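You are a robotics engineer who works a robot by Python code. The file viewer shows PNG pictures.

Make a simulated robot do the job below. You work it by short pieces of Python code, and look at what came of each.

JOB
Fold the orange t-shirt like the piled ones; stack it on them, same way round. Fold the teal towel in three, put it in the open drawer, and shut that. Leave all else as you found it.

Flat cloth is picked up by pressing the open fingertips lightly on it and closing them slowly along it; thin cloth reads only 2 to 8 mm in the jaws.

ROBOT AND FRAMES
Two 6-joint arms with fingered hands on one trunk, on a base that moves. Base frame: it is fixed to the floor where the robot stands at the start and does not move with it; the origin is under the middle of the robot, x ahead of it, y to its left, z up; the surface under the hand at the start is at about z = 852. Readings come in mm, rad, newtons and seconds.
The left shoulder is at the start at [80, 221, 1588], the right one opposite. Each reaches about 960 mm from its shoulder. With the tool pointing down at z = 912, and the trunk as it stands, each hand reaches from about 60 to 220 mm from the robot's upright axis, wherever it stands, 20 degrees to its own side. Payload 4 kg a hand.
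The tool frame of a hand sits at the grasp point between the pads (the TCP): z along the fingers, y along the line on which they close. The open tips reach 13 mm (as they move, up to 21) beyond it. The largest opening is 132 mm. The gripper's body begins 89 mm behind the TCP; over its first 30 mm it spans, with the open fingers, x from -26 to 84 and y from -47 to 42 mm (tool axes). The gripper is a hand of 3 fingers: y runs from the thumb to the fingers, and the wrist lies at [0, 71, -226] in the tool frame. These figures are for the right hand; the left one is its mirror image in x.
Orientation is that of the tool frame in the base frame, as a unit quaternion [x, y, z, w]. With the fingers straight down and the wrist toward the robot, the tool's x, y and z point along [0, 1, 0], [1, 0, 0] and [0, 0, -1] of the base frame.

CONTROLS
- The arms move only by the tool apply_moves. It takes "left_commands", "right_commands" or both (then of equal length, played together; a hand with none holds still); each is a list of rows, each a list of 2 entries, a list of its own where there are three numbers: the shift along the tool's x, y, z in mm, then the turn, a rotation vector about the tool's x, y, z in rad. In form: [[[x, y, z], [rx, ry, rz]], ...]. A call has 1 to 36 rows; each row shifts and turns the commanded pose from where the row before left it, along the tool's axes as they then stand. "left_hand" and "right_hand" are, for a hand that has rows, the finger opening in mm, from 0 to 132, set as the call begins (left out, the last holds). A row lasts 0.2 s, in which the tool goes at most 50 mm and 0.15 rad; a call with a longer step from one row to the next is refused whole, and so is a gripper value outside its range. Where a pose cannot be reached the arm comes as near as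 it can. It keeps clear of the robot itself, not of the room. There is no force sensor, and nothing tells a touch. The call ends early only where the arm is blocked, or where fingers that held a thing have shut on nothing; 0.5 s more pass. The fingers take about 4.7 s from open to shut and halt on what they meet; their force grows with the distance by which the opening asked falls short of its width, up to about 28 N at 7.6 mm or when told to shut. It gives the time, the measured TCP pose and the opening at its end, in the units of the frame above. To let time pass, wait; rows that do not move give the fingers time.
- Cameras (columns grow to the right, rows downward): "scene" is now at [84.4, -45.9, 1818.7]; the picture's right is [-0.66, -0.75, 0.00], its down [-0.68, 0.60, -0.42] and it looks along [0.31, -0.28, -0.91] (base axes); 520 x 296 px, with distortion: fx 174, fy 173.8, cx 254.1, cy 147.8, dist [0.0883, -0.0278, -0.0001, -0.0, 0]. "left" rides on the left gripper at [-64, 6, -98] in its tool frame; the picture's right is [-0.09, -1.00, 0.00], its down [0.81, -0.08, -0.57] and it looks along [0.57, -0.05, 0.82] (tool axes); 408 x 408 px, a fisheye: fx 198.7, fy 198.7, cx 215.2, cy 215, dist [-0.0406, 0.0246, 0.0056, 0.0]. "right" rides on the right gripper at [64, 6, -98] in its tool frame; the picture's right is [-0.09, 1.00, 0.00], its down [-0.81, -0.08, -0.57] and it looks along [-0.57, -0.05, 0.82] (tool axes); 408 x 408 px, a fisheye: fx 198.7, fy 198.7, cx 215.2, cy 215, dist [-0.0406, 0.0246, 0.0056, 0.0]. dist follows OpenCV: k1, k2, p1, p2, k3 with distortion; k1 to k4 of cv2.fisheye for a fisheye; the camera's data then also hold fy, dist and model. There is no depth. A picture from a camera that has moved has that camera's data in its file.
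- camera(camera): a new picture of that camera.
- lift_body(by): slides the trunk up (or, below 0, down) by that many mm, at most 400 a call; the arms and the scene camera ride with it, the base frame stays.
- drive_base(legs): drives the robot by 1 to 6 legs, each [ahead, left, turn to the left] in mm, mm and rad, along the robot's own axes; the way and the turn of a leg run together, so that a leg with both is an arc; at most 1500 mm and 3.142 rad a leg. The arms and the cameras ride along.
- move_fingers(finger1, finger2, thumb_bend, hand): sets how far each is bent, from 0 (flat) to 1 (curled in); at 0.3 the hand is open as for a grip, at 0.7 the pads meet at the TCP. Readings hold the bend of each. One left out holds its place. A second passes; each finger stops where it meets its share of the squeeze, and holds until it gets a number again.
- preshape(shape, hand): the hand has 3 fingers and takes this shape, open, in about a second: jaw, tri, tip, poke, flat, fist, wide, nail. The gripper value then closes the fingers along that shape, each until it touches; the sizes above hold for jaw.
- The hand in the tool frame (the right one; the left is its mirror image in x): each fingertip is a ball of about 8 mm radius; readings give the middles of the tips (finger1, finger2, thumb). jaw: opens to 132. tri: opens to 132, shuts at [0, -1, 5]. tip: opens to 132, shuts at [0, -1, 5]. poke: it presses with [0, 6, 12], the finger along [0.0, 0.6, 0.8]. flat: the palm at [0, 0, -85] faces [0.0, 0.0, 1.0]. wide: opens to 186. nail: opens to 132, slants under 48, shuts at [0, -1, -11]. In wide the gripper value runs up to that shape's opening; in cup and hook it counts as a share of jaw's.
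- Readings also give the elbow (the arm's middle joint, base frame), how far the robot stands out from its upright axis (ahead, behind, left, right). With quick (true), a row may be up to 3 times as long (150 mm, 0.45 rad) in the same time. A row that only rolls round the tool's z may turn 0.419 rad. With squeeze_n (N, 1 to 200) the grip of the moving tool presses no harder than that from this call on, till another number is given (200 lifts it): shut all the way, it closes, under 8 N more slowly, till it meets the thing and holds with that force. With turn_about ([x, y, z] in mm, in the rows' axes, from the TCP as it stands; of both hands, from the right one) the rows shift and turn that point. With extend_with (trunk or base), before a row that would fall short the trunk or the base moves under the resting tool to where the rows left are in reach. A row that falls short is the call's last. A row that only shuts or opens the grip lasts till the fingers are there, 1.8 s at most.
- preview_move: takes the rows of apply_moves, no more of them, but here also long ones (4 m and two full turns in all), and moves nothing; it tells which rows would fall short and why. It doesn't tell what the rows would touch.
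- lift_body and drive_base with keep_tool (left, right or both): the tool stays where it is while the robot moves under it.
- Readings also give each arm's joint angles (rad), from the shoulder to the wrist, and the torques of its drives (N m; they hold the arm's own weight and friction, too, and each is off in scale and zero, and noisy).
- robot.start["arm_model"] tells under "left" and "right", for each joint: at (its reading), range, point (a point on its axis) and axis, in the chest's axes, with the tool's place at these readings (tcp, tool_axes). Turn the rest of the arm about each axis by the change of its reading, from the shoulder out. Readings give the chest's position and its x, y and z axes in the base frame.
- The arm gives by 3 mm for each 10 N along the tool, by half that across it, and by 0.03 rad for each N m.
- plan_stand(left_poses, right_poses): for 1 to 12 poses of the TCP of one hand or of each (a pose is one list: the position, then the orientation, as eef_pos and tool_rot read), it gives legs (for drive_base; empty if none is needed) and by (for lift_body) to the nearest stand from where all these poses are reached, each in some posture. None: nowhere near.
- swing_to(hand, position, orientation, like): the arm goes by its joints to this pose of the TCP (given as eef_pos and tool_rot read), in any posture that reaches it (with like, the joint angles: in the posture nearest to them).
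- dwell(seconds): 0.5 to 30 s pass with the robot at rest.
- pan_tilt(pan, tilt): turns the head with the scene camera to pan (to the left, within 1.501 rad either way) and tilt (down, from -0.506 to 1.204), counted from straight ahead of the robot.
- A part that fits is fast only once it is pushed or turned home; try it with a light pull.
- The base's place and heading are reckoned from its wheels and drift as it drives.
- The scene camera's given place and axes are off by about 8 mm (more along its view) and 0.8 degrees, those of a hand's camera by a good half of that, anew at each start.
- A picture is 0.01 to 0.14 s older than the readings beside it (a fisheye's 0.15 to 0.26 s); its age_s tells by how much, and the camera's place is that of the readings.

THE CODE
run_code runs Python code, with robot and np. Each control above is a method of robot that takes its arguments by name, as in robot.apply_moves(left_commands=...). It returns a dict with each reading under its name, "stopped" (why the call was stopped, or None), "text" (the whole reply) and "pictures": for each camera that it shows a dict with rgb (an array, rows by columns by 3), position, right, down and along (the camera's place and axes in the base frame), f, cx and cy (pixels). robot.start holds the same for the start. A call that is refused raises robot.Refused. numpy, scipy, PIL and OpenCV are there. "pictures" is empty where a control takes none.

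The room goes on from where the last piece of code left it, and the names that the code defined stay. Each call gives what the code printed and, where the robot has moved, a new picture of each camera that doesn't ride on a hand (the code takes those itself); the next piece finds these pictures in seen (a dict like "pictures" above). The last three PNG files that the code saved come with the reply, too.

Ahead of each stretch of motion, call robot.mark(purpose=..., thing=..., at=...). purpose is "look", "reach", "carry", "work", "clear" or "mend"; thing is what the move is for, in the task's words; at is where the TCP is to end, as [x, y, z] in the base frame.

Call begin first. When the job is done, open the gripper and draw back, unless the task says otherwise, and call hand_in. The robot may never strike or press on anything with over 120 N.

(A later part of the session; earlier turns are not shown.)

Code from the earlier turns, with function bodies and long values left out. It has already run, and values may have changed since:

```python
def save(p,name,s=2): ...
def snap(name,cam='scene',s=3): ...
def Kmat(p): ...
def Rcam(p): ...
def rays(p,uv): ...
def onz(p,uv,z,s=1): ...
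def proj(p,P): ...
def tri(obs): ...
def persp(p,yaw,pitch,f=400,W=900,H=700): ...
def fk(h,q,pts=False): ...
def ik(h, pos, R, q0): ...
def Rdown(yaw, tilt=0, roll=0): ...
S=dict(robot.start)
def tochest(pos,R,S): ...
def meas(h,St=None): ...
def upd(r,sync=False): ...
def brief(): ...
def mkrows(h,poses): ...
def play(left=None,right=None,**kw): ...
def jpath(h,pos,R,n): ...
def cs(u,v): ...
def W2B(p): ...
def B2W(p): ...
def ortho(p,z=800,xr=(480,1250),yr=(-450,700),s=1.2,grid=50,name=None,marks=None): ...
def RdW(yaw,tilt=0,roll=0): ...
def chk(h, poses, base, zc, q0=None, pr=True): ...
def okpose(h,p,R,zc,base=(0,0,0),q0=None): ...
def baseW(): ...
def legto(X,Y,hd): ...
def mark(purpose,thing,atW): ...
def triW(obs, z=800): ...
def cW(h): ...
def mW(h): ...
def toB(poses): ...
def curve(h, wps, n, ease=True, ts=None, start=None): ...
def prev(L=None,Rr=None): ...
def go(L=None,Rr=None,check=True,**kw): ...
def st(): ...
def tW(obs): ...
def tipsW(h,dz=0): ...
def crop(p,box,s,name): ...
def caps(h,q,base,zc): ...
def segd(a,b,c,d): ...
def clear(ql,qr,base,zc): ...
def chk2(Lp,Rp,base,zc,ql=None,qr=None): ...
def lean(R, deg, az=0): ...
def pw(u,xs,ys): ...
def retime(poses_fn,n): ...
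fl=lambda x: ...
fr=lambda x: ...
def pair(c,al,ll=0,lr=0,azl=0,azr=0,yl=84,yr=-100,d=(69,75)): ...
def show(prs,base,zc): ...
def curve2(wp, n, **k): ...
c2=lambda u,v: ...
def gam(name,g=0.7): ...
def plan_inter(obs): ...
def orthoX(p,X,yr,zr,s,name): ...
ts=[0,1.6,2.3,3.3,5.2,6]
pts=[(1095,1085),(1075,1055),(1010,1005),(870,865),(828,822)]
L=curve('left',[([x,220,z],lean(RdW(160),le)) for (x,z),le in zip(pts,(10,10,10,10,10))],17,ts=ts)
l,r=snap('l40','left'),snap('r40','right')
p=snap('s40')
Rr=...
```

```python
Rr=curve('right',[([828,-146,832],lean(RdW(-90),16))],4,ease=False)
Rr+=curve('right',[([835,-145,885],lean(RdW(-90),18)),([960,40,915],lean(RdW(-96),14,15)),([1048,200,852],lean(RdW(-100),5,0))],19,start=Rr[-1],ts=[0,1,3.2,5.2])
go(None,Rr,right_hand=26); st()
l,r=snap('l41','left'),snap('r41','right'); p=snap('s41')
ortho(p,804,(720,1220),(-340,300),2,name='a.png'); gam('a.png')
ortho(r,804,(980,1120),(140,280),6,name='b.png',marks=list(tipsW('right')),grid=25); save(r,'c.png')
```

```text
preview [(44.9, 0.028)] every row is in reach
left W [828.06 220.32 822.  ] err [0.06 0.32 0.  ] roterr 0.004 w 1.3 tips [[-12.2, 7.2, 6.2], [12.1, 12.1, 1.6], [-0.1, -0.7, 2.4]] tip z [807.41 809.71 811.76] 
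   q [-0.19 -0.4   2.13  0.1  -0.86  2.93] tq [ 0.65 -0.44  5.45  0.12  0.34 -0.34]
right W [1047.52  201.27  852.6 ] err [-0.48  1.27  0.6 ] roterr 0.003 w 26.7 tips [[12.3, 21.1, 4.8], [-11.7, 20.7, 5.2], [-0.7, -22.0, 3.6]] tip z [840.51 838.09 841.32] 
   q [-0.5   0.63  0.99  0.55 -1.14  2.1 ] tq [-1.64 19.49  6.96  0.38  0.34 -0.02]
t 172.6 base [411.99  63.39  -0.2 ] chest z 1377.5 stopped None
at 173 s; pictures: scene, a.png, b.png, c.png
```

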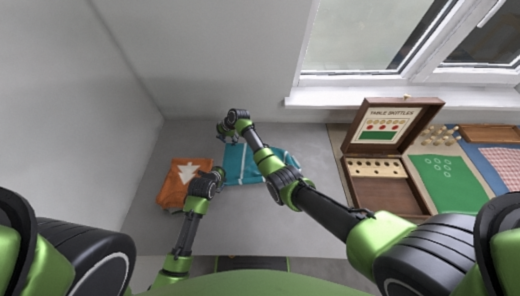

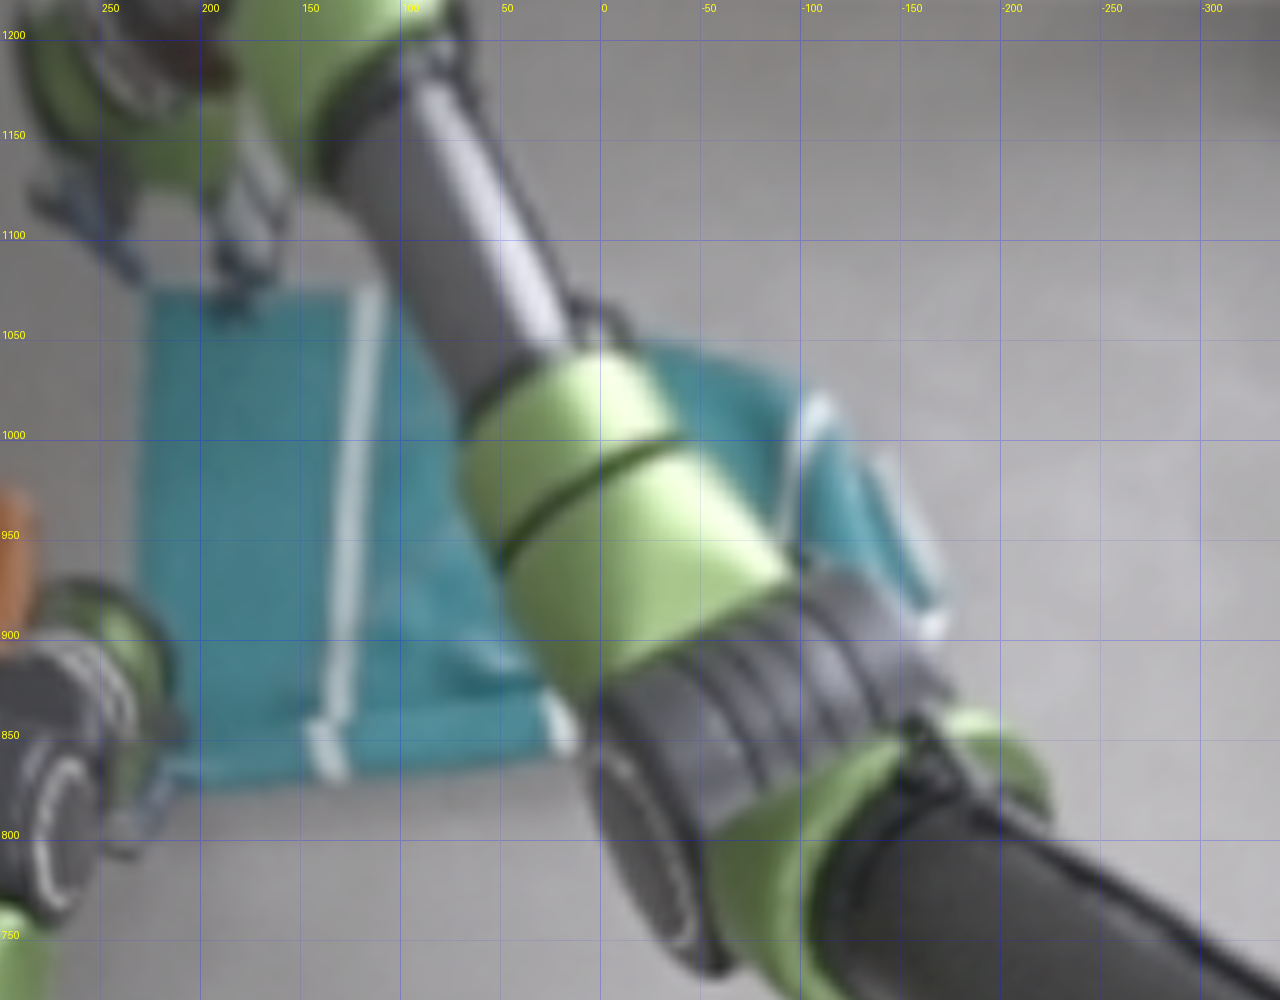

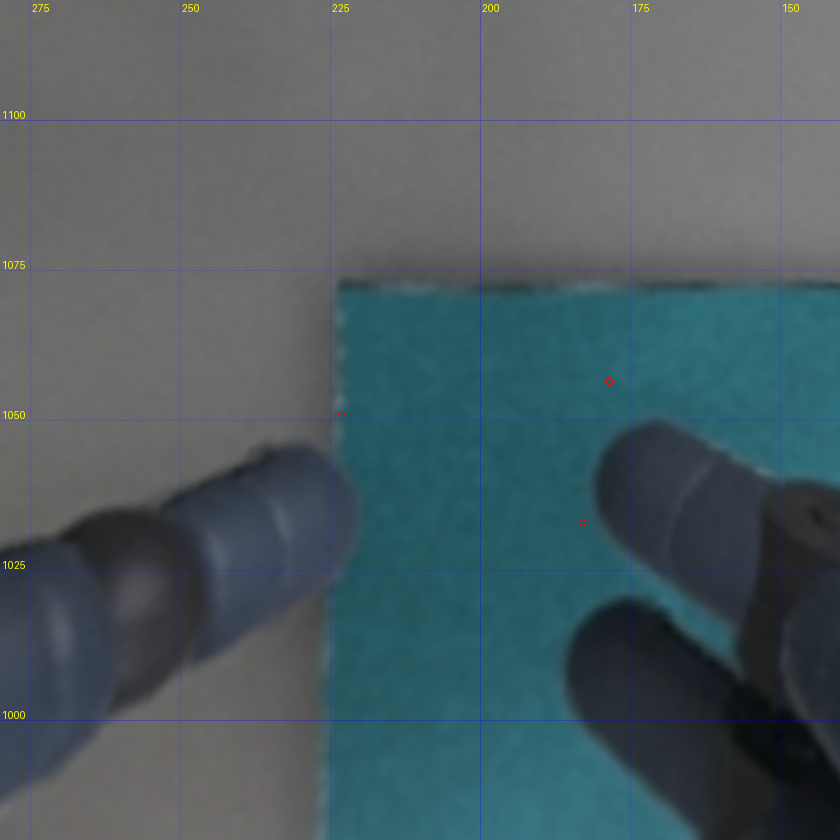

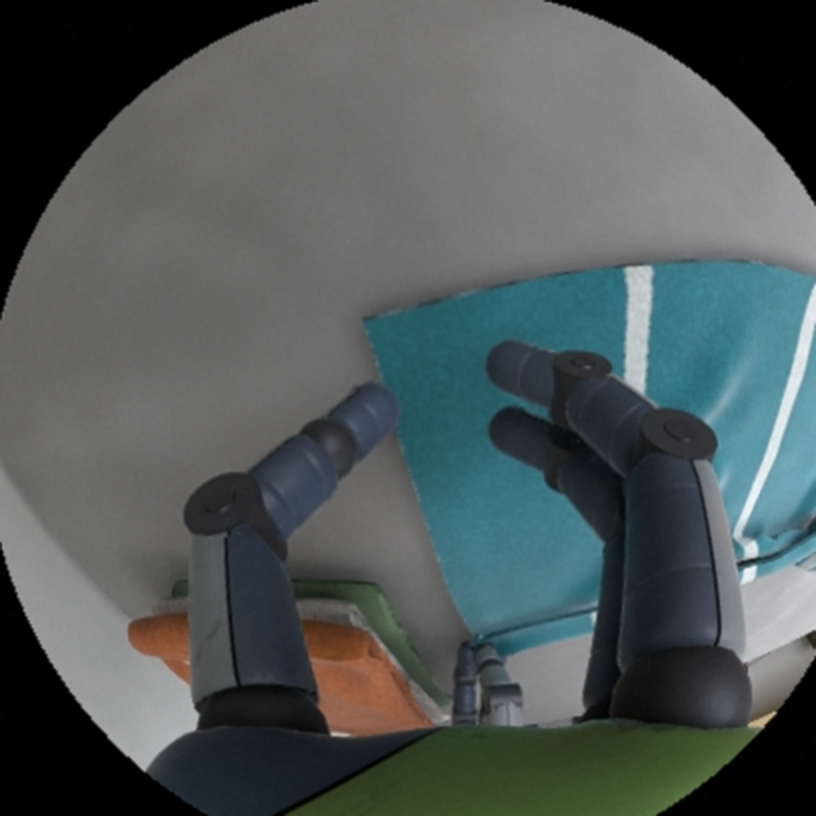

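```python
Rr=curve('right',[([1052,202,812.5],lean(RdW(-100),4))],5)
go(None,Rr); st()
mark('work','teal towel',[1120,-150,1390])
Rr=curve('right',[([1051,197,812.5],lean(RdW(-100),4))],5,ease=False)
go(None,Rr+[Rr[-1]]*2,check=False,right_hand=0); st()
l,r=snap('l42','left'),snap('r42','right')
def pr2(c,al,d,yl,yr,ll,lr,dz=0,dx=0):
    e=np.array([np.cos(np.radians(al)),np.sin(np.radians(al)),0]); c=np.array(c,float)
    return (c+e*d/2,lean(RdW(yl),ll)),(c-e*d/2+[dx,0,dz],lean(RdW(yr),lr))
wp=[pr2([945,200,860],172,222,160,-104,10,6),pr2([1000,110,1020],135,218,160,-130,10,10),pr2([1070,20,1180],90,218,160,-158,12,12)]
a,b=chk2([w[0] for w in wp],[w[1] for w in wp],baseW(),1377,S['left_joint angles'],S['right_joint angles'])
```

```text
preview [(9.9, 0.004)] every row is in reach
left W [827.45 219.92 822.2 ] err [-0.55 -0.08  0.2 ] roterr 0.004 w 1.3 tips [[-12.2, 7.2, 6.2], [12.1, 12.1, 1.6], [-0.1, -0.7, 2.4]] tip z [807.62 809.88 811.96] 
   q [-0.18 -0.4   2.13  0.1  -0.86  2.93] tq [ 0.08  0.43  4.46  0.29  0.13 -0.25]
right W [1051.76  203.12  816.6 ] err [-0.24  1.12  4.1 ] roterr 0.004 w 27.1 tips [[12.3, 21.1, 4.8], [-11.7, 20.7, 5.2], [-0.7, -22.0, 3.6]] tip z [804.41 802.44 805.18] 
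   q [-0.5   0.69  0.78  0.59 -1.03  2.02] tq [-1.24 17.09  4.33  0.19  0.55 -0.14]
t 174.0 base [411.89  63.36  -0.2 ] chest z 1377.7 stopped None
left W [827.96 219.98 822.2 ] err [-0.04 -0.02  0.2 ] roterr 0.004 w 1.3 tips [[-12.2, 7.2, 6.2], [12.1, 12.1, 1.6], [-0.1, -0.7, 2.4]] tip z [807.62 809.88 811.96] 
   q [-0.18 -0.4   2.13  0.1  -0.86  2.93] tq [-0.48 -0.41  5.49  0.14  0.21 -0.13]
right W [1051.93  198.25  816.6 ] err [0.93 1.25 4.1 ] roterr 0.002 w 0.0 tips [[12.2, 5.3, 4.5], [-12.8, 6.6, 4.6], [-0.5, -5.7, 2.8]] tip z [804.86 803.07 805.84] 
   q [-0.49  0.68  0.81  0.59 -1.04  2.02] tq [-2.34 15.67  3.84  0.38  0.24  0.02]
t 175.9 base [411.99  63.39  -0.2 ] chest z 1377.5 stopped None
[835. 215. 860.] [-0.19 -0.35  2.2   0.09 -0.99  2.94] 0 | [1055.  185.  860.] [-0.48  0.62  1.02  0.52 -1.12  2.15] 0 (121, 'lk', 'fa')
[ 923.  187. 1020.] [-0.22  0.1   2.28  0.06 -1.52  3.  ] 2 | [1077.   33. 1020.] [-0.26  0.52  1.65  0.35 -1.42  2.56] 0 (129, 'hd', 'lk')
[1070.  129. 1180.] [-0.27  0.71  1.87  0.01 -1.68  3.  ] 9 | [1070.  -89. 1180.] [-0.09  0.69  1.92  0.18 -1.72  2.93] 0 (133, 'lk', 'lk')
at 176 s; pictures: scene, l42.png, r42.png
```

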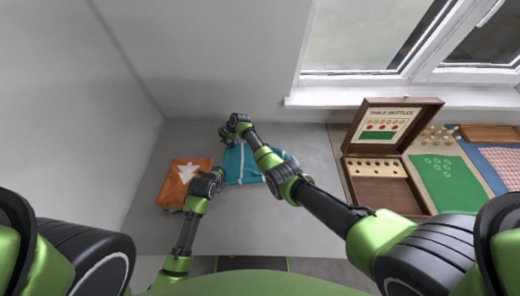

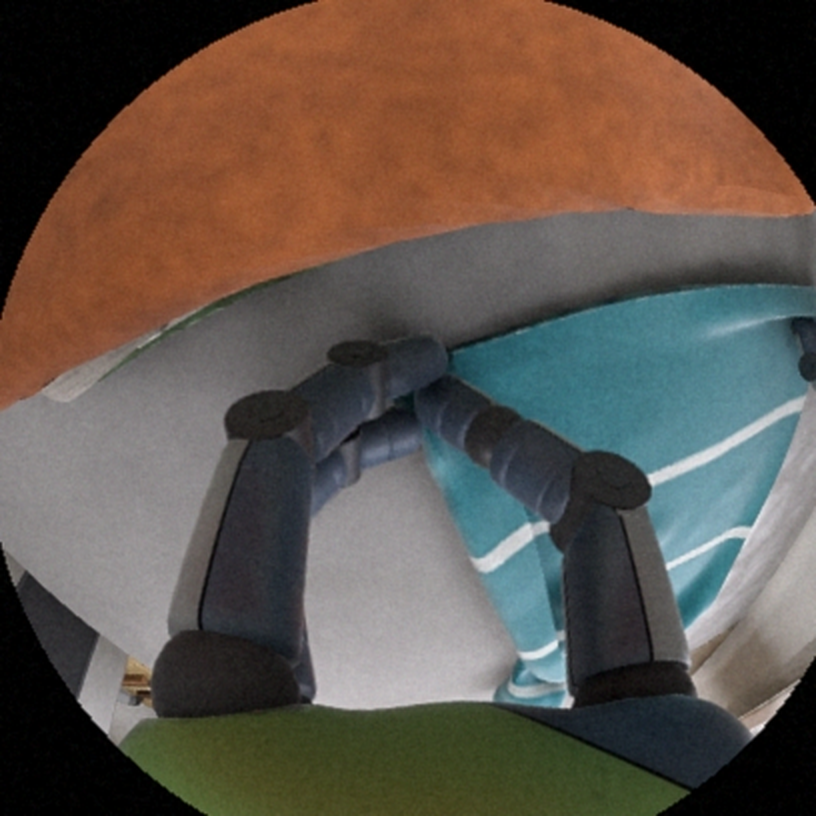

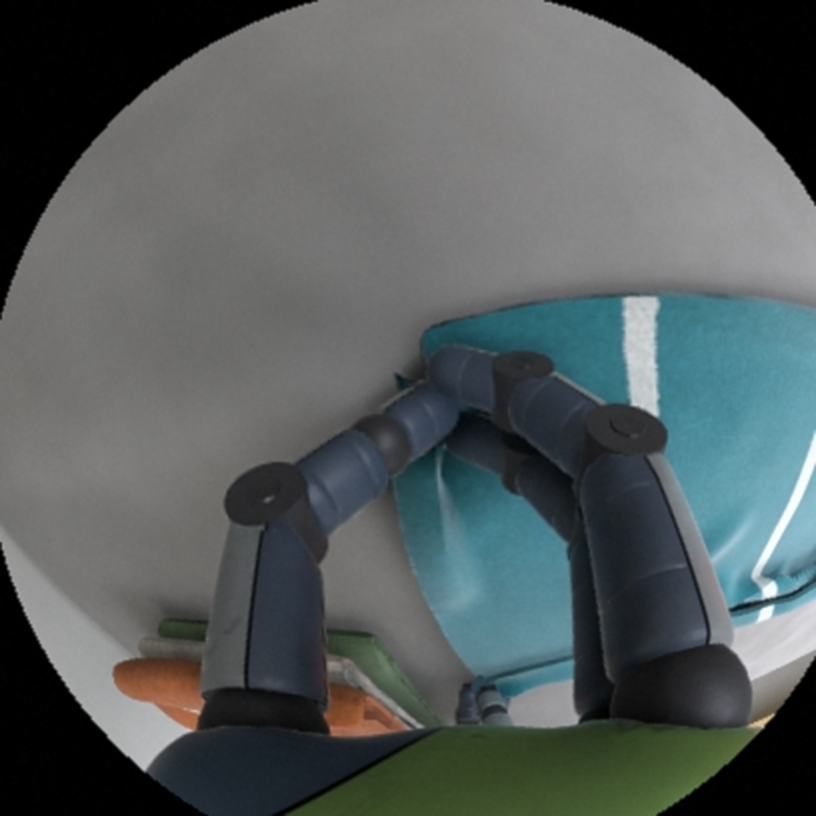

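```python
w=pr2([945,198,885],170,222,157,-106,10,6)
L=curve('left',[w[0]],6); Rr=curve('right',[w[1]],6)
go(L,Rr); st()
l,r=snap('l43','left'),snap('r43','right')
```

```text
preview [(13.0, 0.011), (15.3, 0.023)] every row is in reach
left W [835.74 217.92 885.  ] err [0.05 0.64 0.  ] roterr 0.004 w 1.1 tips [[-12.2, 7.2, 6.2], [12.1, 12.1, 1.6], [-0.1, -0.7, 2.4]] tip z [870.51 872.7  874.76] 
   q [-0.17 -0.35  2.28  0.14 -1.07  2.88] tq [ 0.75  2.17  5.78  0.22  0.4  -0.36]
right W [1053.52  179.56  884.2 ] err [-0.8   0.84 -0.8 ] roterr 0.003 w 0.0 tips [[11.9, 4.0, 2.8], [-11.8, 5.9, 4.0], [0.2, -3.4, 1.7]] tip z [874.47 870.9  874.62] 
   q [-0.48  0.58  1.16  0.48 -1.19  2.23] tq [-1.33 19.3   7.22  0.09  0.23  0.08]
t 177.9 base [411.99  63.39  -0.2 ] chest z 1377.5 stopped None
at 178 s; pictures: scene, l43.png, r43.png
```

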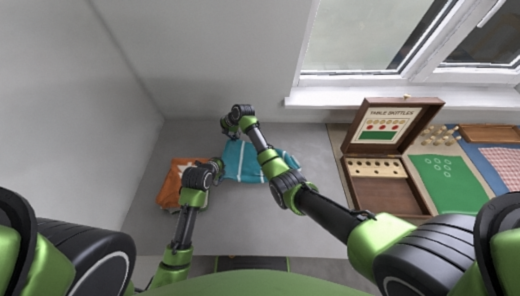

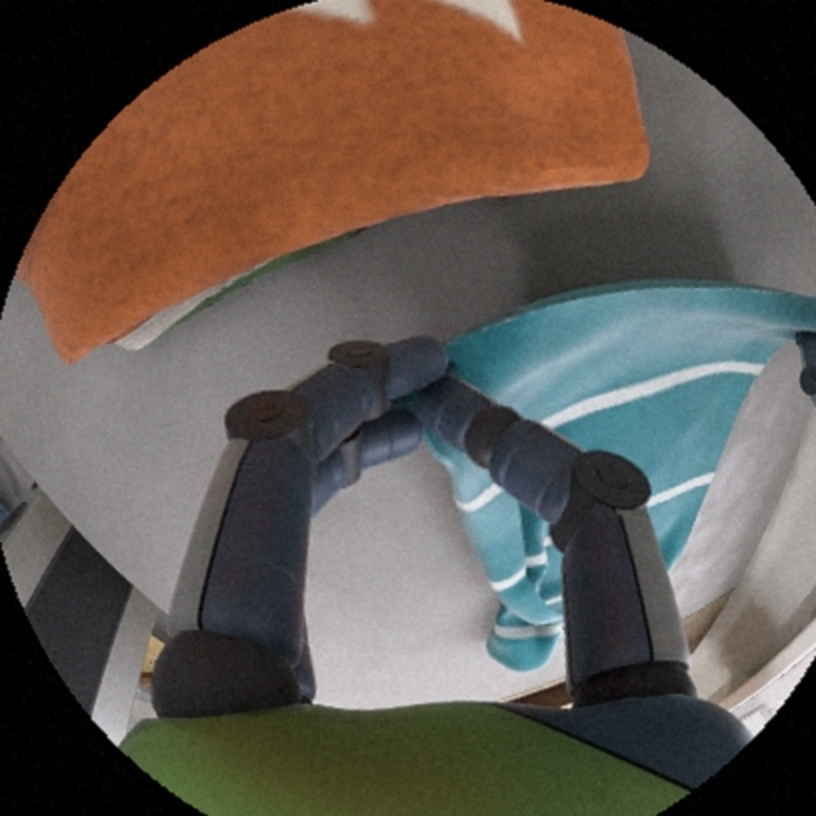

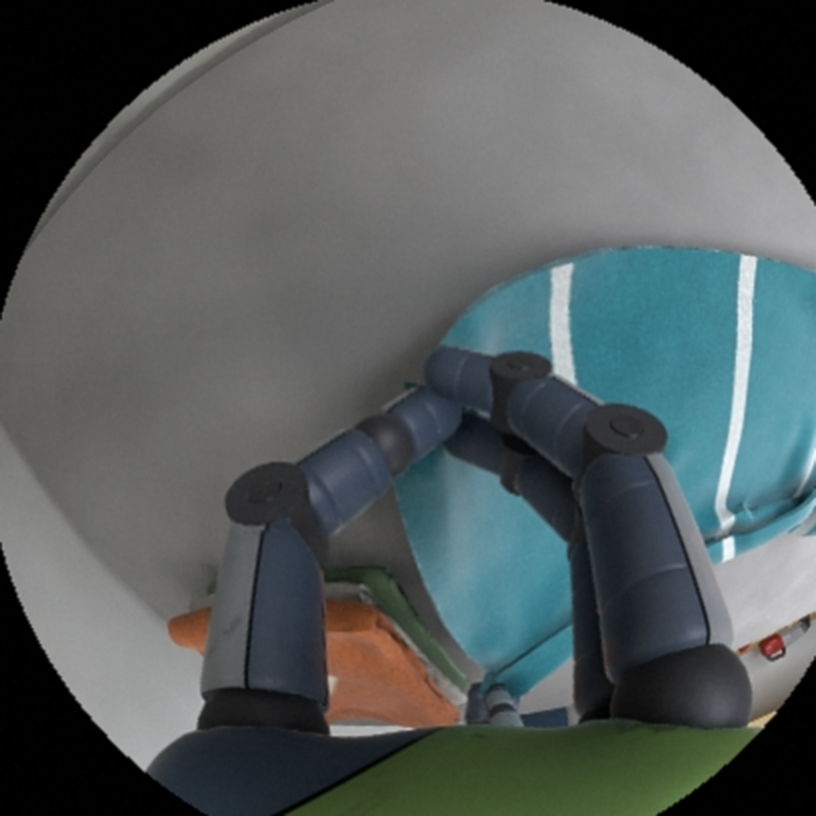

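```python
wp=[pr2([1000,105,1030],133,218,152,-132,10,10),pr2([1085,10,1185],90,218,148,-156,12,12)]
L,Rr=curve2(wp,16)
a,b=chk2(L[1::2],Rr[1::2],baseW(),1377,S['left_joint angles'],S['right_joint angles'])
go(L,Rr); st()
snap('l44','left'),snap('r44','right'),snap('s44')
```

```text
[846. 214. 909.] [-0.17 -0.28  2.3   0.15 -1.17  2.87] 0 | [1059.  150.  909.] [-0.43  0.56  1.26  0.46 -1.23  2.3 ] 0 (124, 'lk', 'fa')
[865. 208. 943.] [-0.17 -0.18  2.32  0.15 -1.29  2.88] 0 | [1064.  112.  943.] [-0.38  0.53  1.41  0.43 -1.29  2.39] 0 (132, 'lk', 'fa')
[891. 198. 984.] [-0.18 -0.04  2.32  0.15 -1.44  2.88] 0 | [1070.   69.  984.] [-0.32  0.51  1.56  0.38 -1.37  2.49] 0 (132, 'hd', 'lk')
[ 925.  185. 1030.] [-0.2   0.13  2.28  0.16 -1.57  2.89] 0 | [1075.   25. 1030.] [-0.25  0.52  1.68  0.34 -1.44  2.6 ] 0 (130, 'hd', 'lk')
[ 965.  170. 1077.] [-0.21  0.31  2.2   0.16 -1.66  2.9 ] 0 | [1079.  -17. 1077.] [-0.19  0.56  1.77  0.31 -1.53  2.69] 0 (132, 'hd', 'lk')
[1010.  153. 1121.] [-0.23  0.49  2.07  0.16 -1.7   2.9 ] 0 | [1082.  -54. 1121.] [-0.13  0.62  1.82  0.28 -1.6   2.77] 0 (134, 'hd', 'lk')
[1052.  135. 1158.] [-0.24  0.64  1.92  0.16 -1.7   2.89] 0 | [1084.  -82. 1158.] [-0.08  0.67  1.85  0.25 -1.67  2.84] 0 (135, 'lk', 'lk')
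[1085.  119. 1185.] [-0.26  0.76  1.79  0.15 -1.67  2.89] 0 | [1085.  -99. 1185.] [-0.06  0.72  1.86  0.22 -1.71  2.88] 0 (134, 'lk', 'lk')
preview [(32.8, 0.014), (32.2, 0.072)] every row is in reach
left W [1085.17  118.35 1185.2 ] err [ 0.17 -0.65  0.2 ] roterr 0.001 w 0.9 tips [[-12.2, 7.2, 6.2], [12.1, 12.1, 1.6], [-0.1, -0.7, 2.4]] tip z [1171.21 1172.16 1174.99] 
   q [-0.26  0.74  1.83  0.15 -1.69  2.9 ] tq [ 0.4  18.27  3.86  0.18  0.61 -0.31]
right W [1085.88  -98.98 1184.8 ] err [ 0.88  0.02 -0.2 ] roterr 0.003 w 0.0 tips [[11.9, 4.0, 2.8], [-11.8, 5.9, 4.0], [0.0, -3.3, 1.7]] tip z [1174.31 1170.77 1175.76] 
   q [-0.06  0.71  1.9   0.23 -1.73  2.88] tq [-1.6  18.05  5.12 -0.13  0.47  0.13]
t 182.2 base [411.99  63.39  -0.2 ] chest z 1377.5 stopped None
at 182 s; pictures: scene, l44.png, r44.png, s44.png
```

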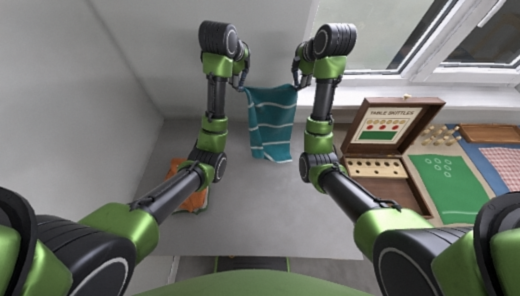

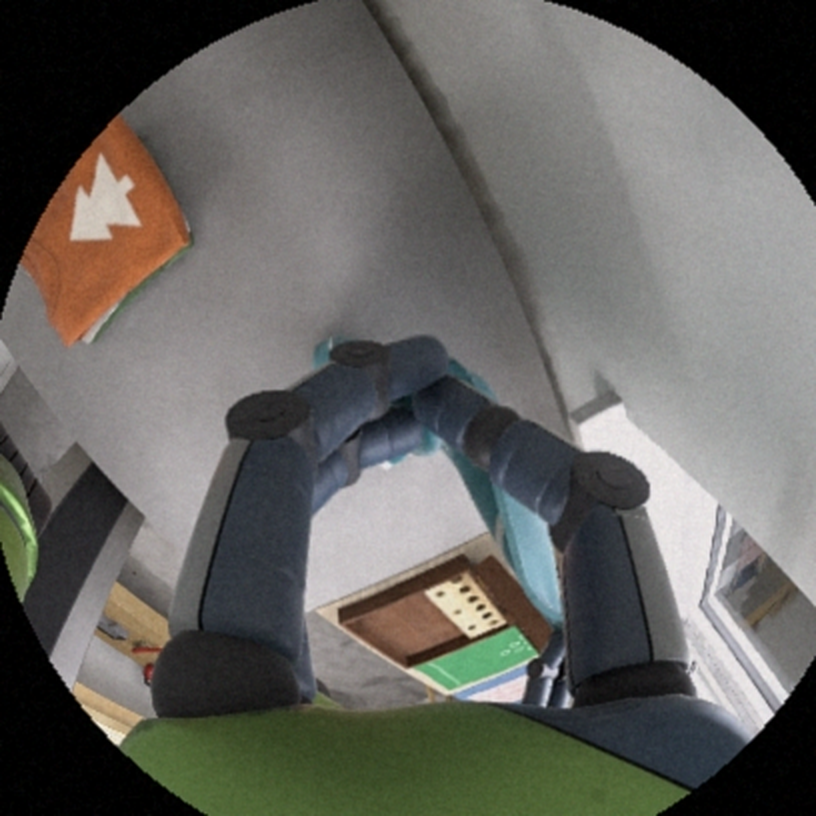

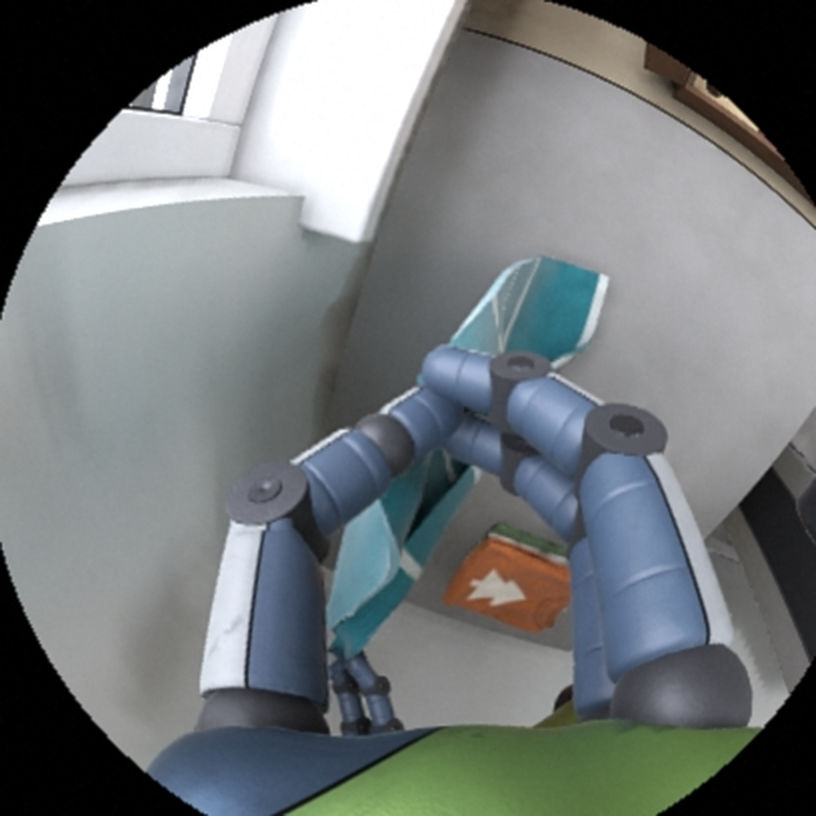

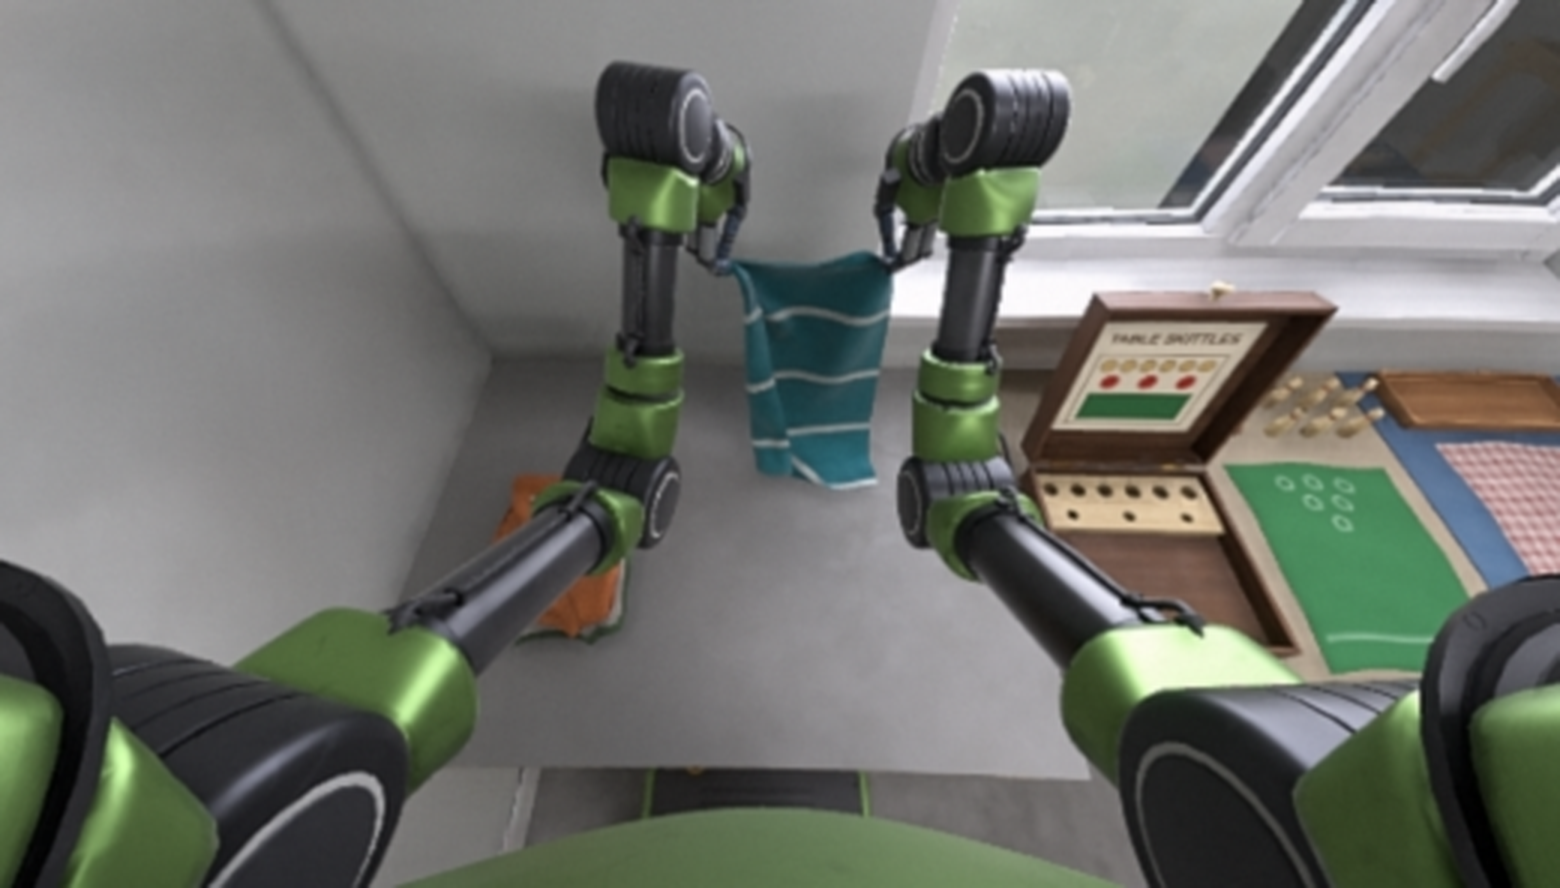

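```python
upd(robot.lift_body(by=209),True); st()
l,r,p=snap('l45','left'),snap('r45','right'),snap('s45')
orthoX(p,1085,(-250,270),(760,1460),1.5,'a.png'); gam('a.png')
save(r,'b.png'); save(l,'c.png')
```

```text
left W [1084.55  118.99 1393.5 ] err [0. 0. 0.] roterr 0.0 w 0.9 tips [[-12.2, 7.2, 6.2], [12.1, 12.1, 1.6], [-0.1, -0.7, 2.4]] tip z [1379.51 1380.46 1383.29] 
   q [-0.26  0.74  1.83  0.15 -1.69  2.89] tq [ 0.39 19.56  3.79  0.21  0.66 -0.28]
right W [1084.83  -97.95 1393.  ] err [0. 0. 0.] roterr 0.0 w 0.0 tips [[11.9, 4.0, 2.8], [-11.8, 5.9, 4.0], [0.0, -3.3, 1.7]] tip z [1382.51 1378.97 1383.96] 
   q [-0.06  0.71  1.9   0.22 -1.73  2.89] tq [-0.74 18.57  4.65  0.06  0.77  0.  ]
t 185.5 base [411.99  63.39  -0.2 ] chest z 1586.6 stopped None
at 187 s; pictures: scene, a.png, b.png, c.png
```

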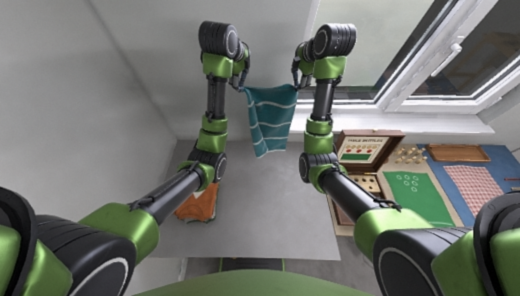

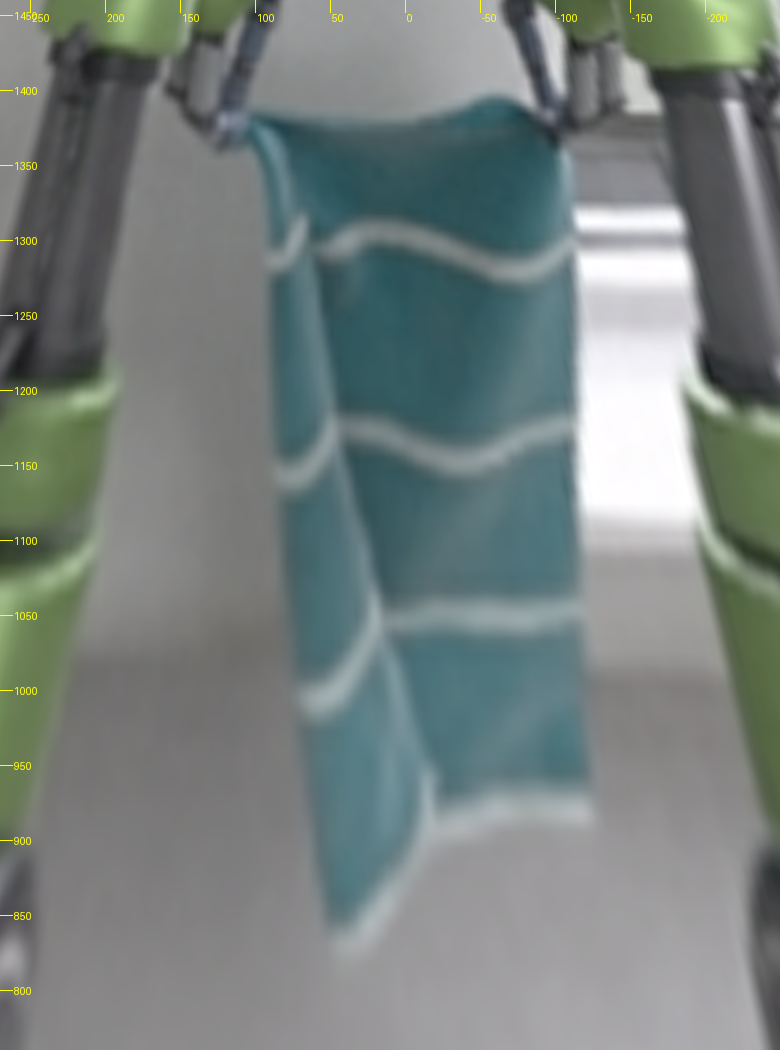

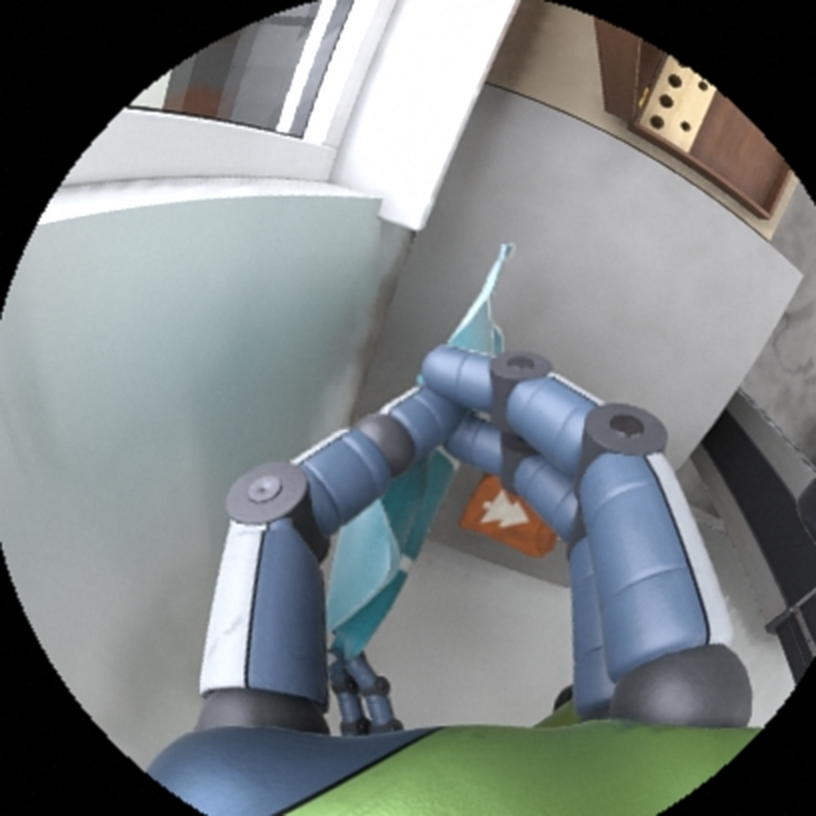

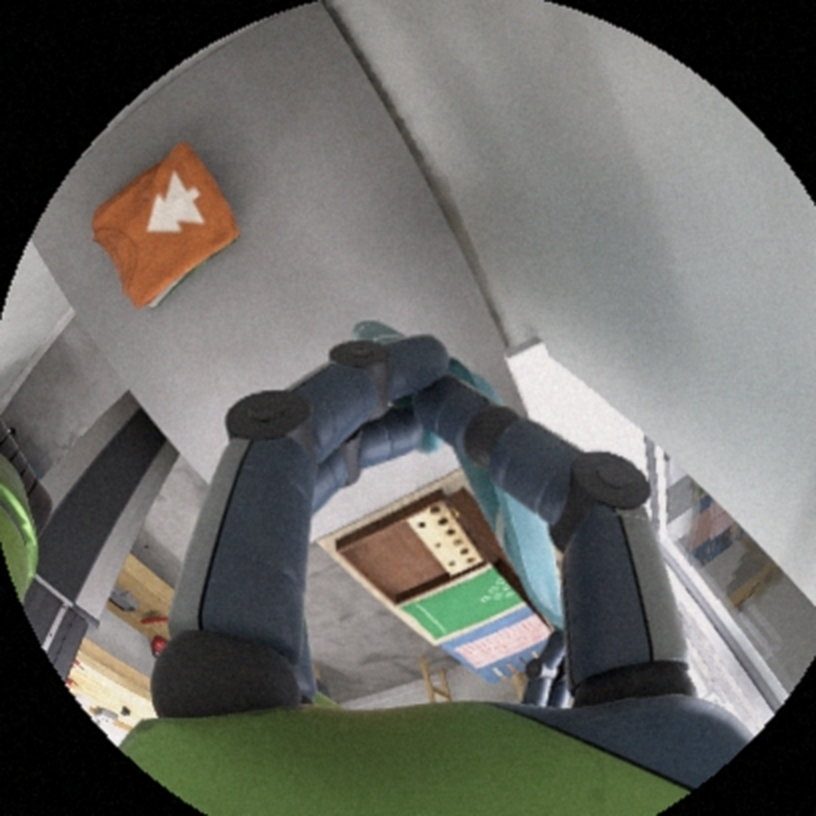

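```python
L=curve('left',[([1100,134,1385],lean(RdW(118),14))],6)
Rr=curve('right',[([1100,-112,1385],lean(RdW(-156),12))],6)
a,b=chk2(L[1::2],Rr[1::2],baseW(),1587,S['left_joint angles'],S['right_joint angles'])
go(L,Rr); st()
l,r,p=snap('l46','left'),snap('r46','right'),snap('s46')
orthoX(p,1100,(-250,270),(760,1460),1.5,'a.png'); gam('a.png')
save(r,'b.png'); save(l,'c.png')
```

```text
[1089.  123. 1391.] [-0.23  0.76  1.77  0.26 -1.68  2.75] 0 | [1089. -102. 1391.] [-0.05  0.72  1.85  0.23 -1.69  2.87] 0 (141, 'lk', 'lk')
[1095.  130. 1388.] [-0.19  0.77  1.73  0.41 -1.72  2.57] 0 | [1096. -108. 1387.] [-0.04  0.72  1.82  0.24 -1.68  2.86] 0 (153, 'hd', 'lk')
[1100.  134. 1385.] [-0.17  0.78  1.69  0.51 -1.75  2.43] 0 | [1100. -112. 1385.] [-0.03  0.72  1.81  0.24 -1.66  2.86] 0 (160, 'hd', 'lk')
preview [(4.7, 0.107), (4.5, 0.001)] every row is in reach
left W [1100.69  133.3  1385.3 ] err [ 0.69 -0.7   0.3 ] roterr 0.004 w 0.8 tips [[-12.0, 6.1, 6.0], [12.1, 12.1, 1.6], [0.2, 0.3, 1.4]] tip z [1373.34 1371.8  1375.86] 
   q [-0.17  0.78  1.73  0.5  -1.77  2.45] tq [ 1.46 20.07  3.57 -0.02  0.22 -0.46]
right W [1100.99 -110.99 1386.2 ] err [0.99 1.01 1.2 ] roterr 0.003 w 0.0 tips [[11.9, 4.0, 2.8], [-11.8, 5.9, 4.0], [0.0, -3.3, 1.7]] tip z [1375.71 1372.17 1377.16] 
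   q [-0.03  0.72  1.85  0.25 -1.69  2.86] tq [-0.15 19.21  4.58 -0.41  0.67 -0.18]
t 189.5 base [411.99  63.39  -0.2 ] chest z 1586.5 stopped None
at 191 s; pictures: scene, a.png, b.png, c.png
```

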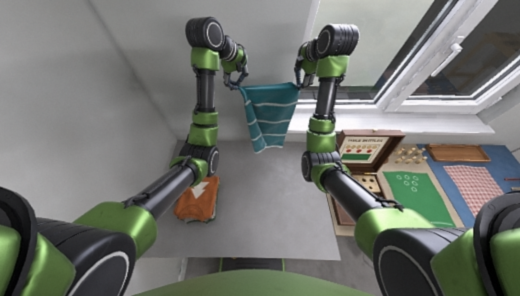

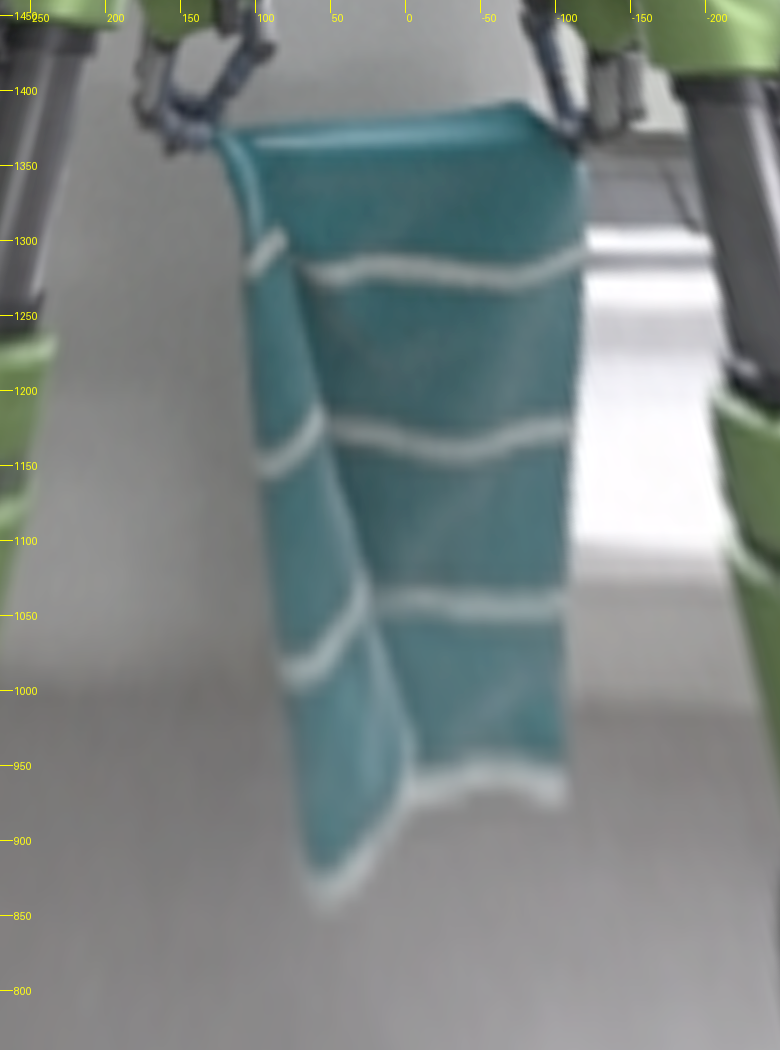

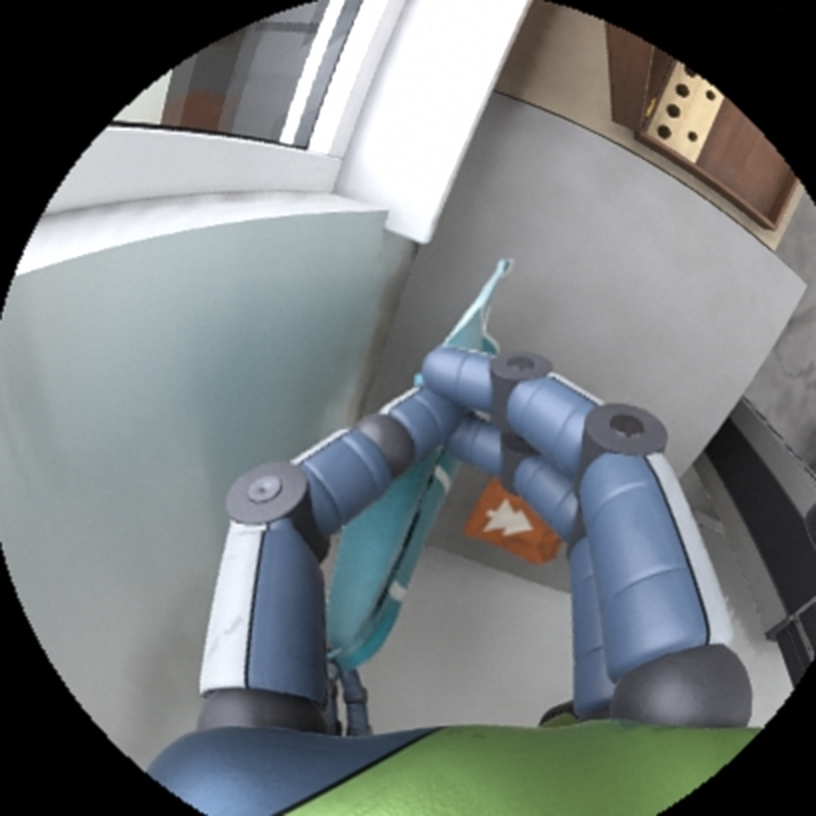

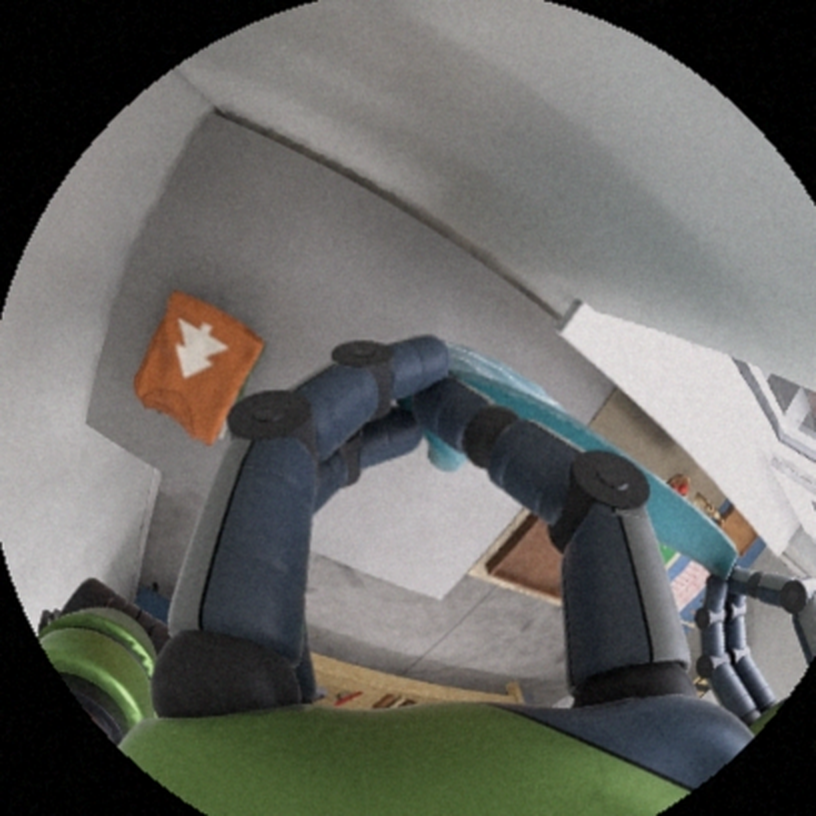

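```python
L=curve('left',[([1105,131,1383],lean(RdW(70),34)),([1110,129,1380],lean(RdW(25),50))],13)
Rr=curve('right',[([1110,-110,1380],lean(RdW(-156),12))],13)
a,b=chk2(L[::2],Rr[::2],baseW(),1587,S['left_joint angles'],S['right_joint angles'])
go(L,Rr); st()
l,r,p=snap('l47','left'),snap('r47','right'),snap('s47')
orthoX(p,1110,(-250,270),(760,1460),1.5,'a.png'); gam('a.png')
save(r,'b.png'); save(l,'c.png')
```

```text
[1100.  134. 1385.] [-0.17  0.78  1.7   0.53 -1.77  2.36] 0 | [1100. -112. 1385.] [-0.03  0.72  1.81  0.24 -1.66  2.86] 0 (158, 'hd', 'lk')
[1102.  133. 1384.] [-0.17  0.77  1.71  0.57 -1.82  2.15] 0 | [1102. -112. 1384.] [-0.03  0.73  1.8   0.24 -1.66  2.86] 0 (154, 'hd', 'lk')
[1103.  132. 1384.] [-0.17  0.75  1.73  0.62 -1.89  1.88] 0 | [1104. -111. 1383.] [-0.03  0.73  1.79  0.24 -1.65  2.85] 0 (155, 'hd', 'lk')
[1105.  131. 1383.] [-0.17  0.74  1.75  0.63 -1.99  1.57] 0 | [1105. -111. 1382.] [-0.03  0.73  1.79  0.24 -1.65  2.85] 0 (159, 'cam', 'lk')
[1107.  130. 1382.] [-0.21  0.68  1.79  0.5  -2.01  1.25] 19 | [1107. -111. 1381.] [-0.03  0.73  1.78  0.24 -1.64  2.85] 0 (139, 'cam', 'lk')
[1109.  129. 1381.] [-0.24  0.63  1.83  0.35 -2.01  0.96] 30 | [1109. -110. 1381.] [-0.04  0.73  1.77  0.24 -1.64  2.85] 0 (130, 'cam', 'lk')
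[1110.  129. 1380.] [-0.26  0.6   1.85  0.24 -2.01  0.74] 34 | [1110. -110. 1380.] [-0.04  0.73  1.77  0.24 -1.63  2.85] 0 (130, 'cam', 'lk')
preview [(1.2, 0.166), (1.1, 0.0)] left hand would fall short: row 8, 9, 10, 11, 12, 13 (row 8: joint 5 at its end (1 is at the shoulder); short by 2.0 mm and 0.105 rad; no clear posture reaches the last pose from here; it does with the base -71.0 mm ahead and 71.0 to the left; it does with the tool turned by [0.0, 0.244, 0.087] rad about the base axes; with extend_with the robot looks for a place from which the rows are in reach)
left fingertips at the last pose, as now bent (base frame): [[-1106.0, 222.0, 1385.0], [-1108.0, 197.0, 1384.0], [-1099.0, 211.0, 1380.0]]
right fingertips at the last pose, as now bent (base frame): [[-1025.0, 451.0, 1379.0], [-1019.0, 428.0, 1375.0], [-1029.0, 438.0, 1380.0]]
Traceback (most recent call last):
  File "code78", line 5, in <module>
    go(L,Rr); st()
    ~~^^^^^^
  File "code18", line 30, in go
    if check and not prev(L,Rr): raise RuntimeError('not reachable')
                                 ^^^^^^^^^^^^^^^^^^^^^^^^^^^^^^^^^^^
RuntimeError: not reachable
at 194 s; pictures: scene
```

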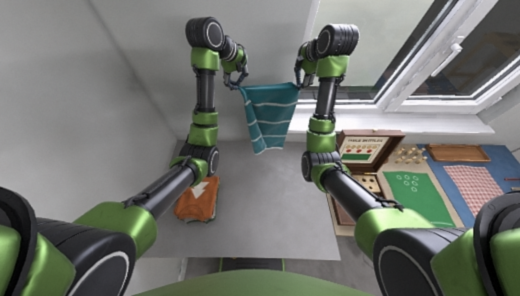

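```python
L=curve('left',[([1130,131,1350],lean(RdW(85),28)),([1160,129,1315],lean(RdW(50),42))],11)
Rr=curve('right',[([1160,-111,1315],lean(RdW(-156),12))],11)
a,b=chk2(L[::2],Rr[::2],baseW(),1587,S['left_joint angles'],S['right_joint angles'])
go(L,Rr); st()
l,r,p=snap('l47','left'),snap('r47','right'),snap('s47')
orthoX(p,1160,(-250,270),(720,1400),1.5,'a.png'); gam('a.png')
save(r,'b.png'); save(l,'c.png')
```

```text
[1104.  134. 1381.] [-0.17  0.78  1.68  0.53 -1.75  2.36] 0 | [1104. -112. 1381.] [-0.03  0.72  1.79  0.24 -1.65  2.85] 0 (158, 'hd', 'lk')
[1114.  132. 1368.] [-0.16  0.76  1.66  0.58 -1.76  2.14] 0 | [1114. -112. 1369.] [-0.03  0.72  1.75  0.24 -1.61  2.84] 0 (156, 'hd', 'lk')
[1127.  131. 1353.] [-0.15  0.74  1.63  0.63 -1.78  1.85] 0 | [1127. -112. 1354.] [-0.03  0.72  1.7   0.24 -1.55  2.83] 0 (157, 'hd', 'lk')
[1141.  130. 1337.] [-0.16  0.73  1.59  0.6  -1.83  1.55] 0 | [1140. -111. 1338.] [-0.03  0.72  1.64  0.24 -1.49  2.81] 0 (158, 'hd', 'lk')
[1152.  129. 1324.] [-0.17  0.72  1.56  0.54 -1.86  1.29] 0 | [1152. -111. 1325.] [-0.03  0.72  1.58  0.25 -1.44  2.8 ] 0 (148, 'cam', 'lk')
[1160.  129. 1315.] [-0.18  0.71  1.53  0.49 -1.88  1.1 ] 0 | [1160. -111. 1315.] [-0.03  0.72  1.54  0.25 -1.4   2.79] 0 (140, 'cam', 'lk')
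preview [(10.5, 0.145), (10.5, 0.0)] every row is in reach
left W [1161.02  128.5  1315.1 ] err [ 1.02 -0.5   0.1 ] roterr 0.001 w 4.5 tips [[-12.2, 4.4, 5.8], [11.3, 17.9, 5.2], [0.6, -3.8, 0.3]] tip z [1310.95 1305.14 1304.93] 
   q [-0.18  0.7   1.58  0.49 -1.9   1.11] tq [ 0.13 19.39  4.3   0.28  0.27 -0.25]
right W [1160.36 -110.75 1316.4 ] err [0.36 0.25 1.4 ] roterr 0.003 w 0.0 tips [[11.9, 4.0, 2.8], [-11.8, 5.9, 4.0], [0.0, -3.3, 1.7]] tip z [1305.91 1302.37 1307.36] 
   q [-0.03  0.71  1.59  0.25 -1.43  2.79] tq [-0.94 19.6   6.62  0.09  0.8   0.02]
t 196.8 base [411.99  63.39  -0.2 ] chest z 1586.5 stopped None
at 198 s; pictures: scene, a.png, b.png, c.png
```

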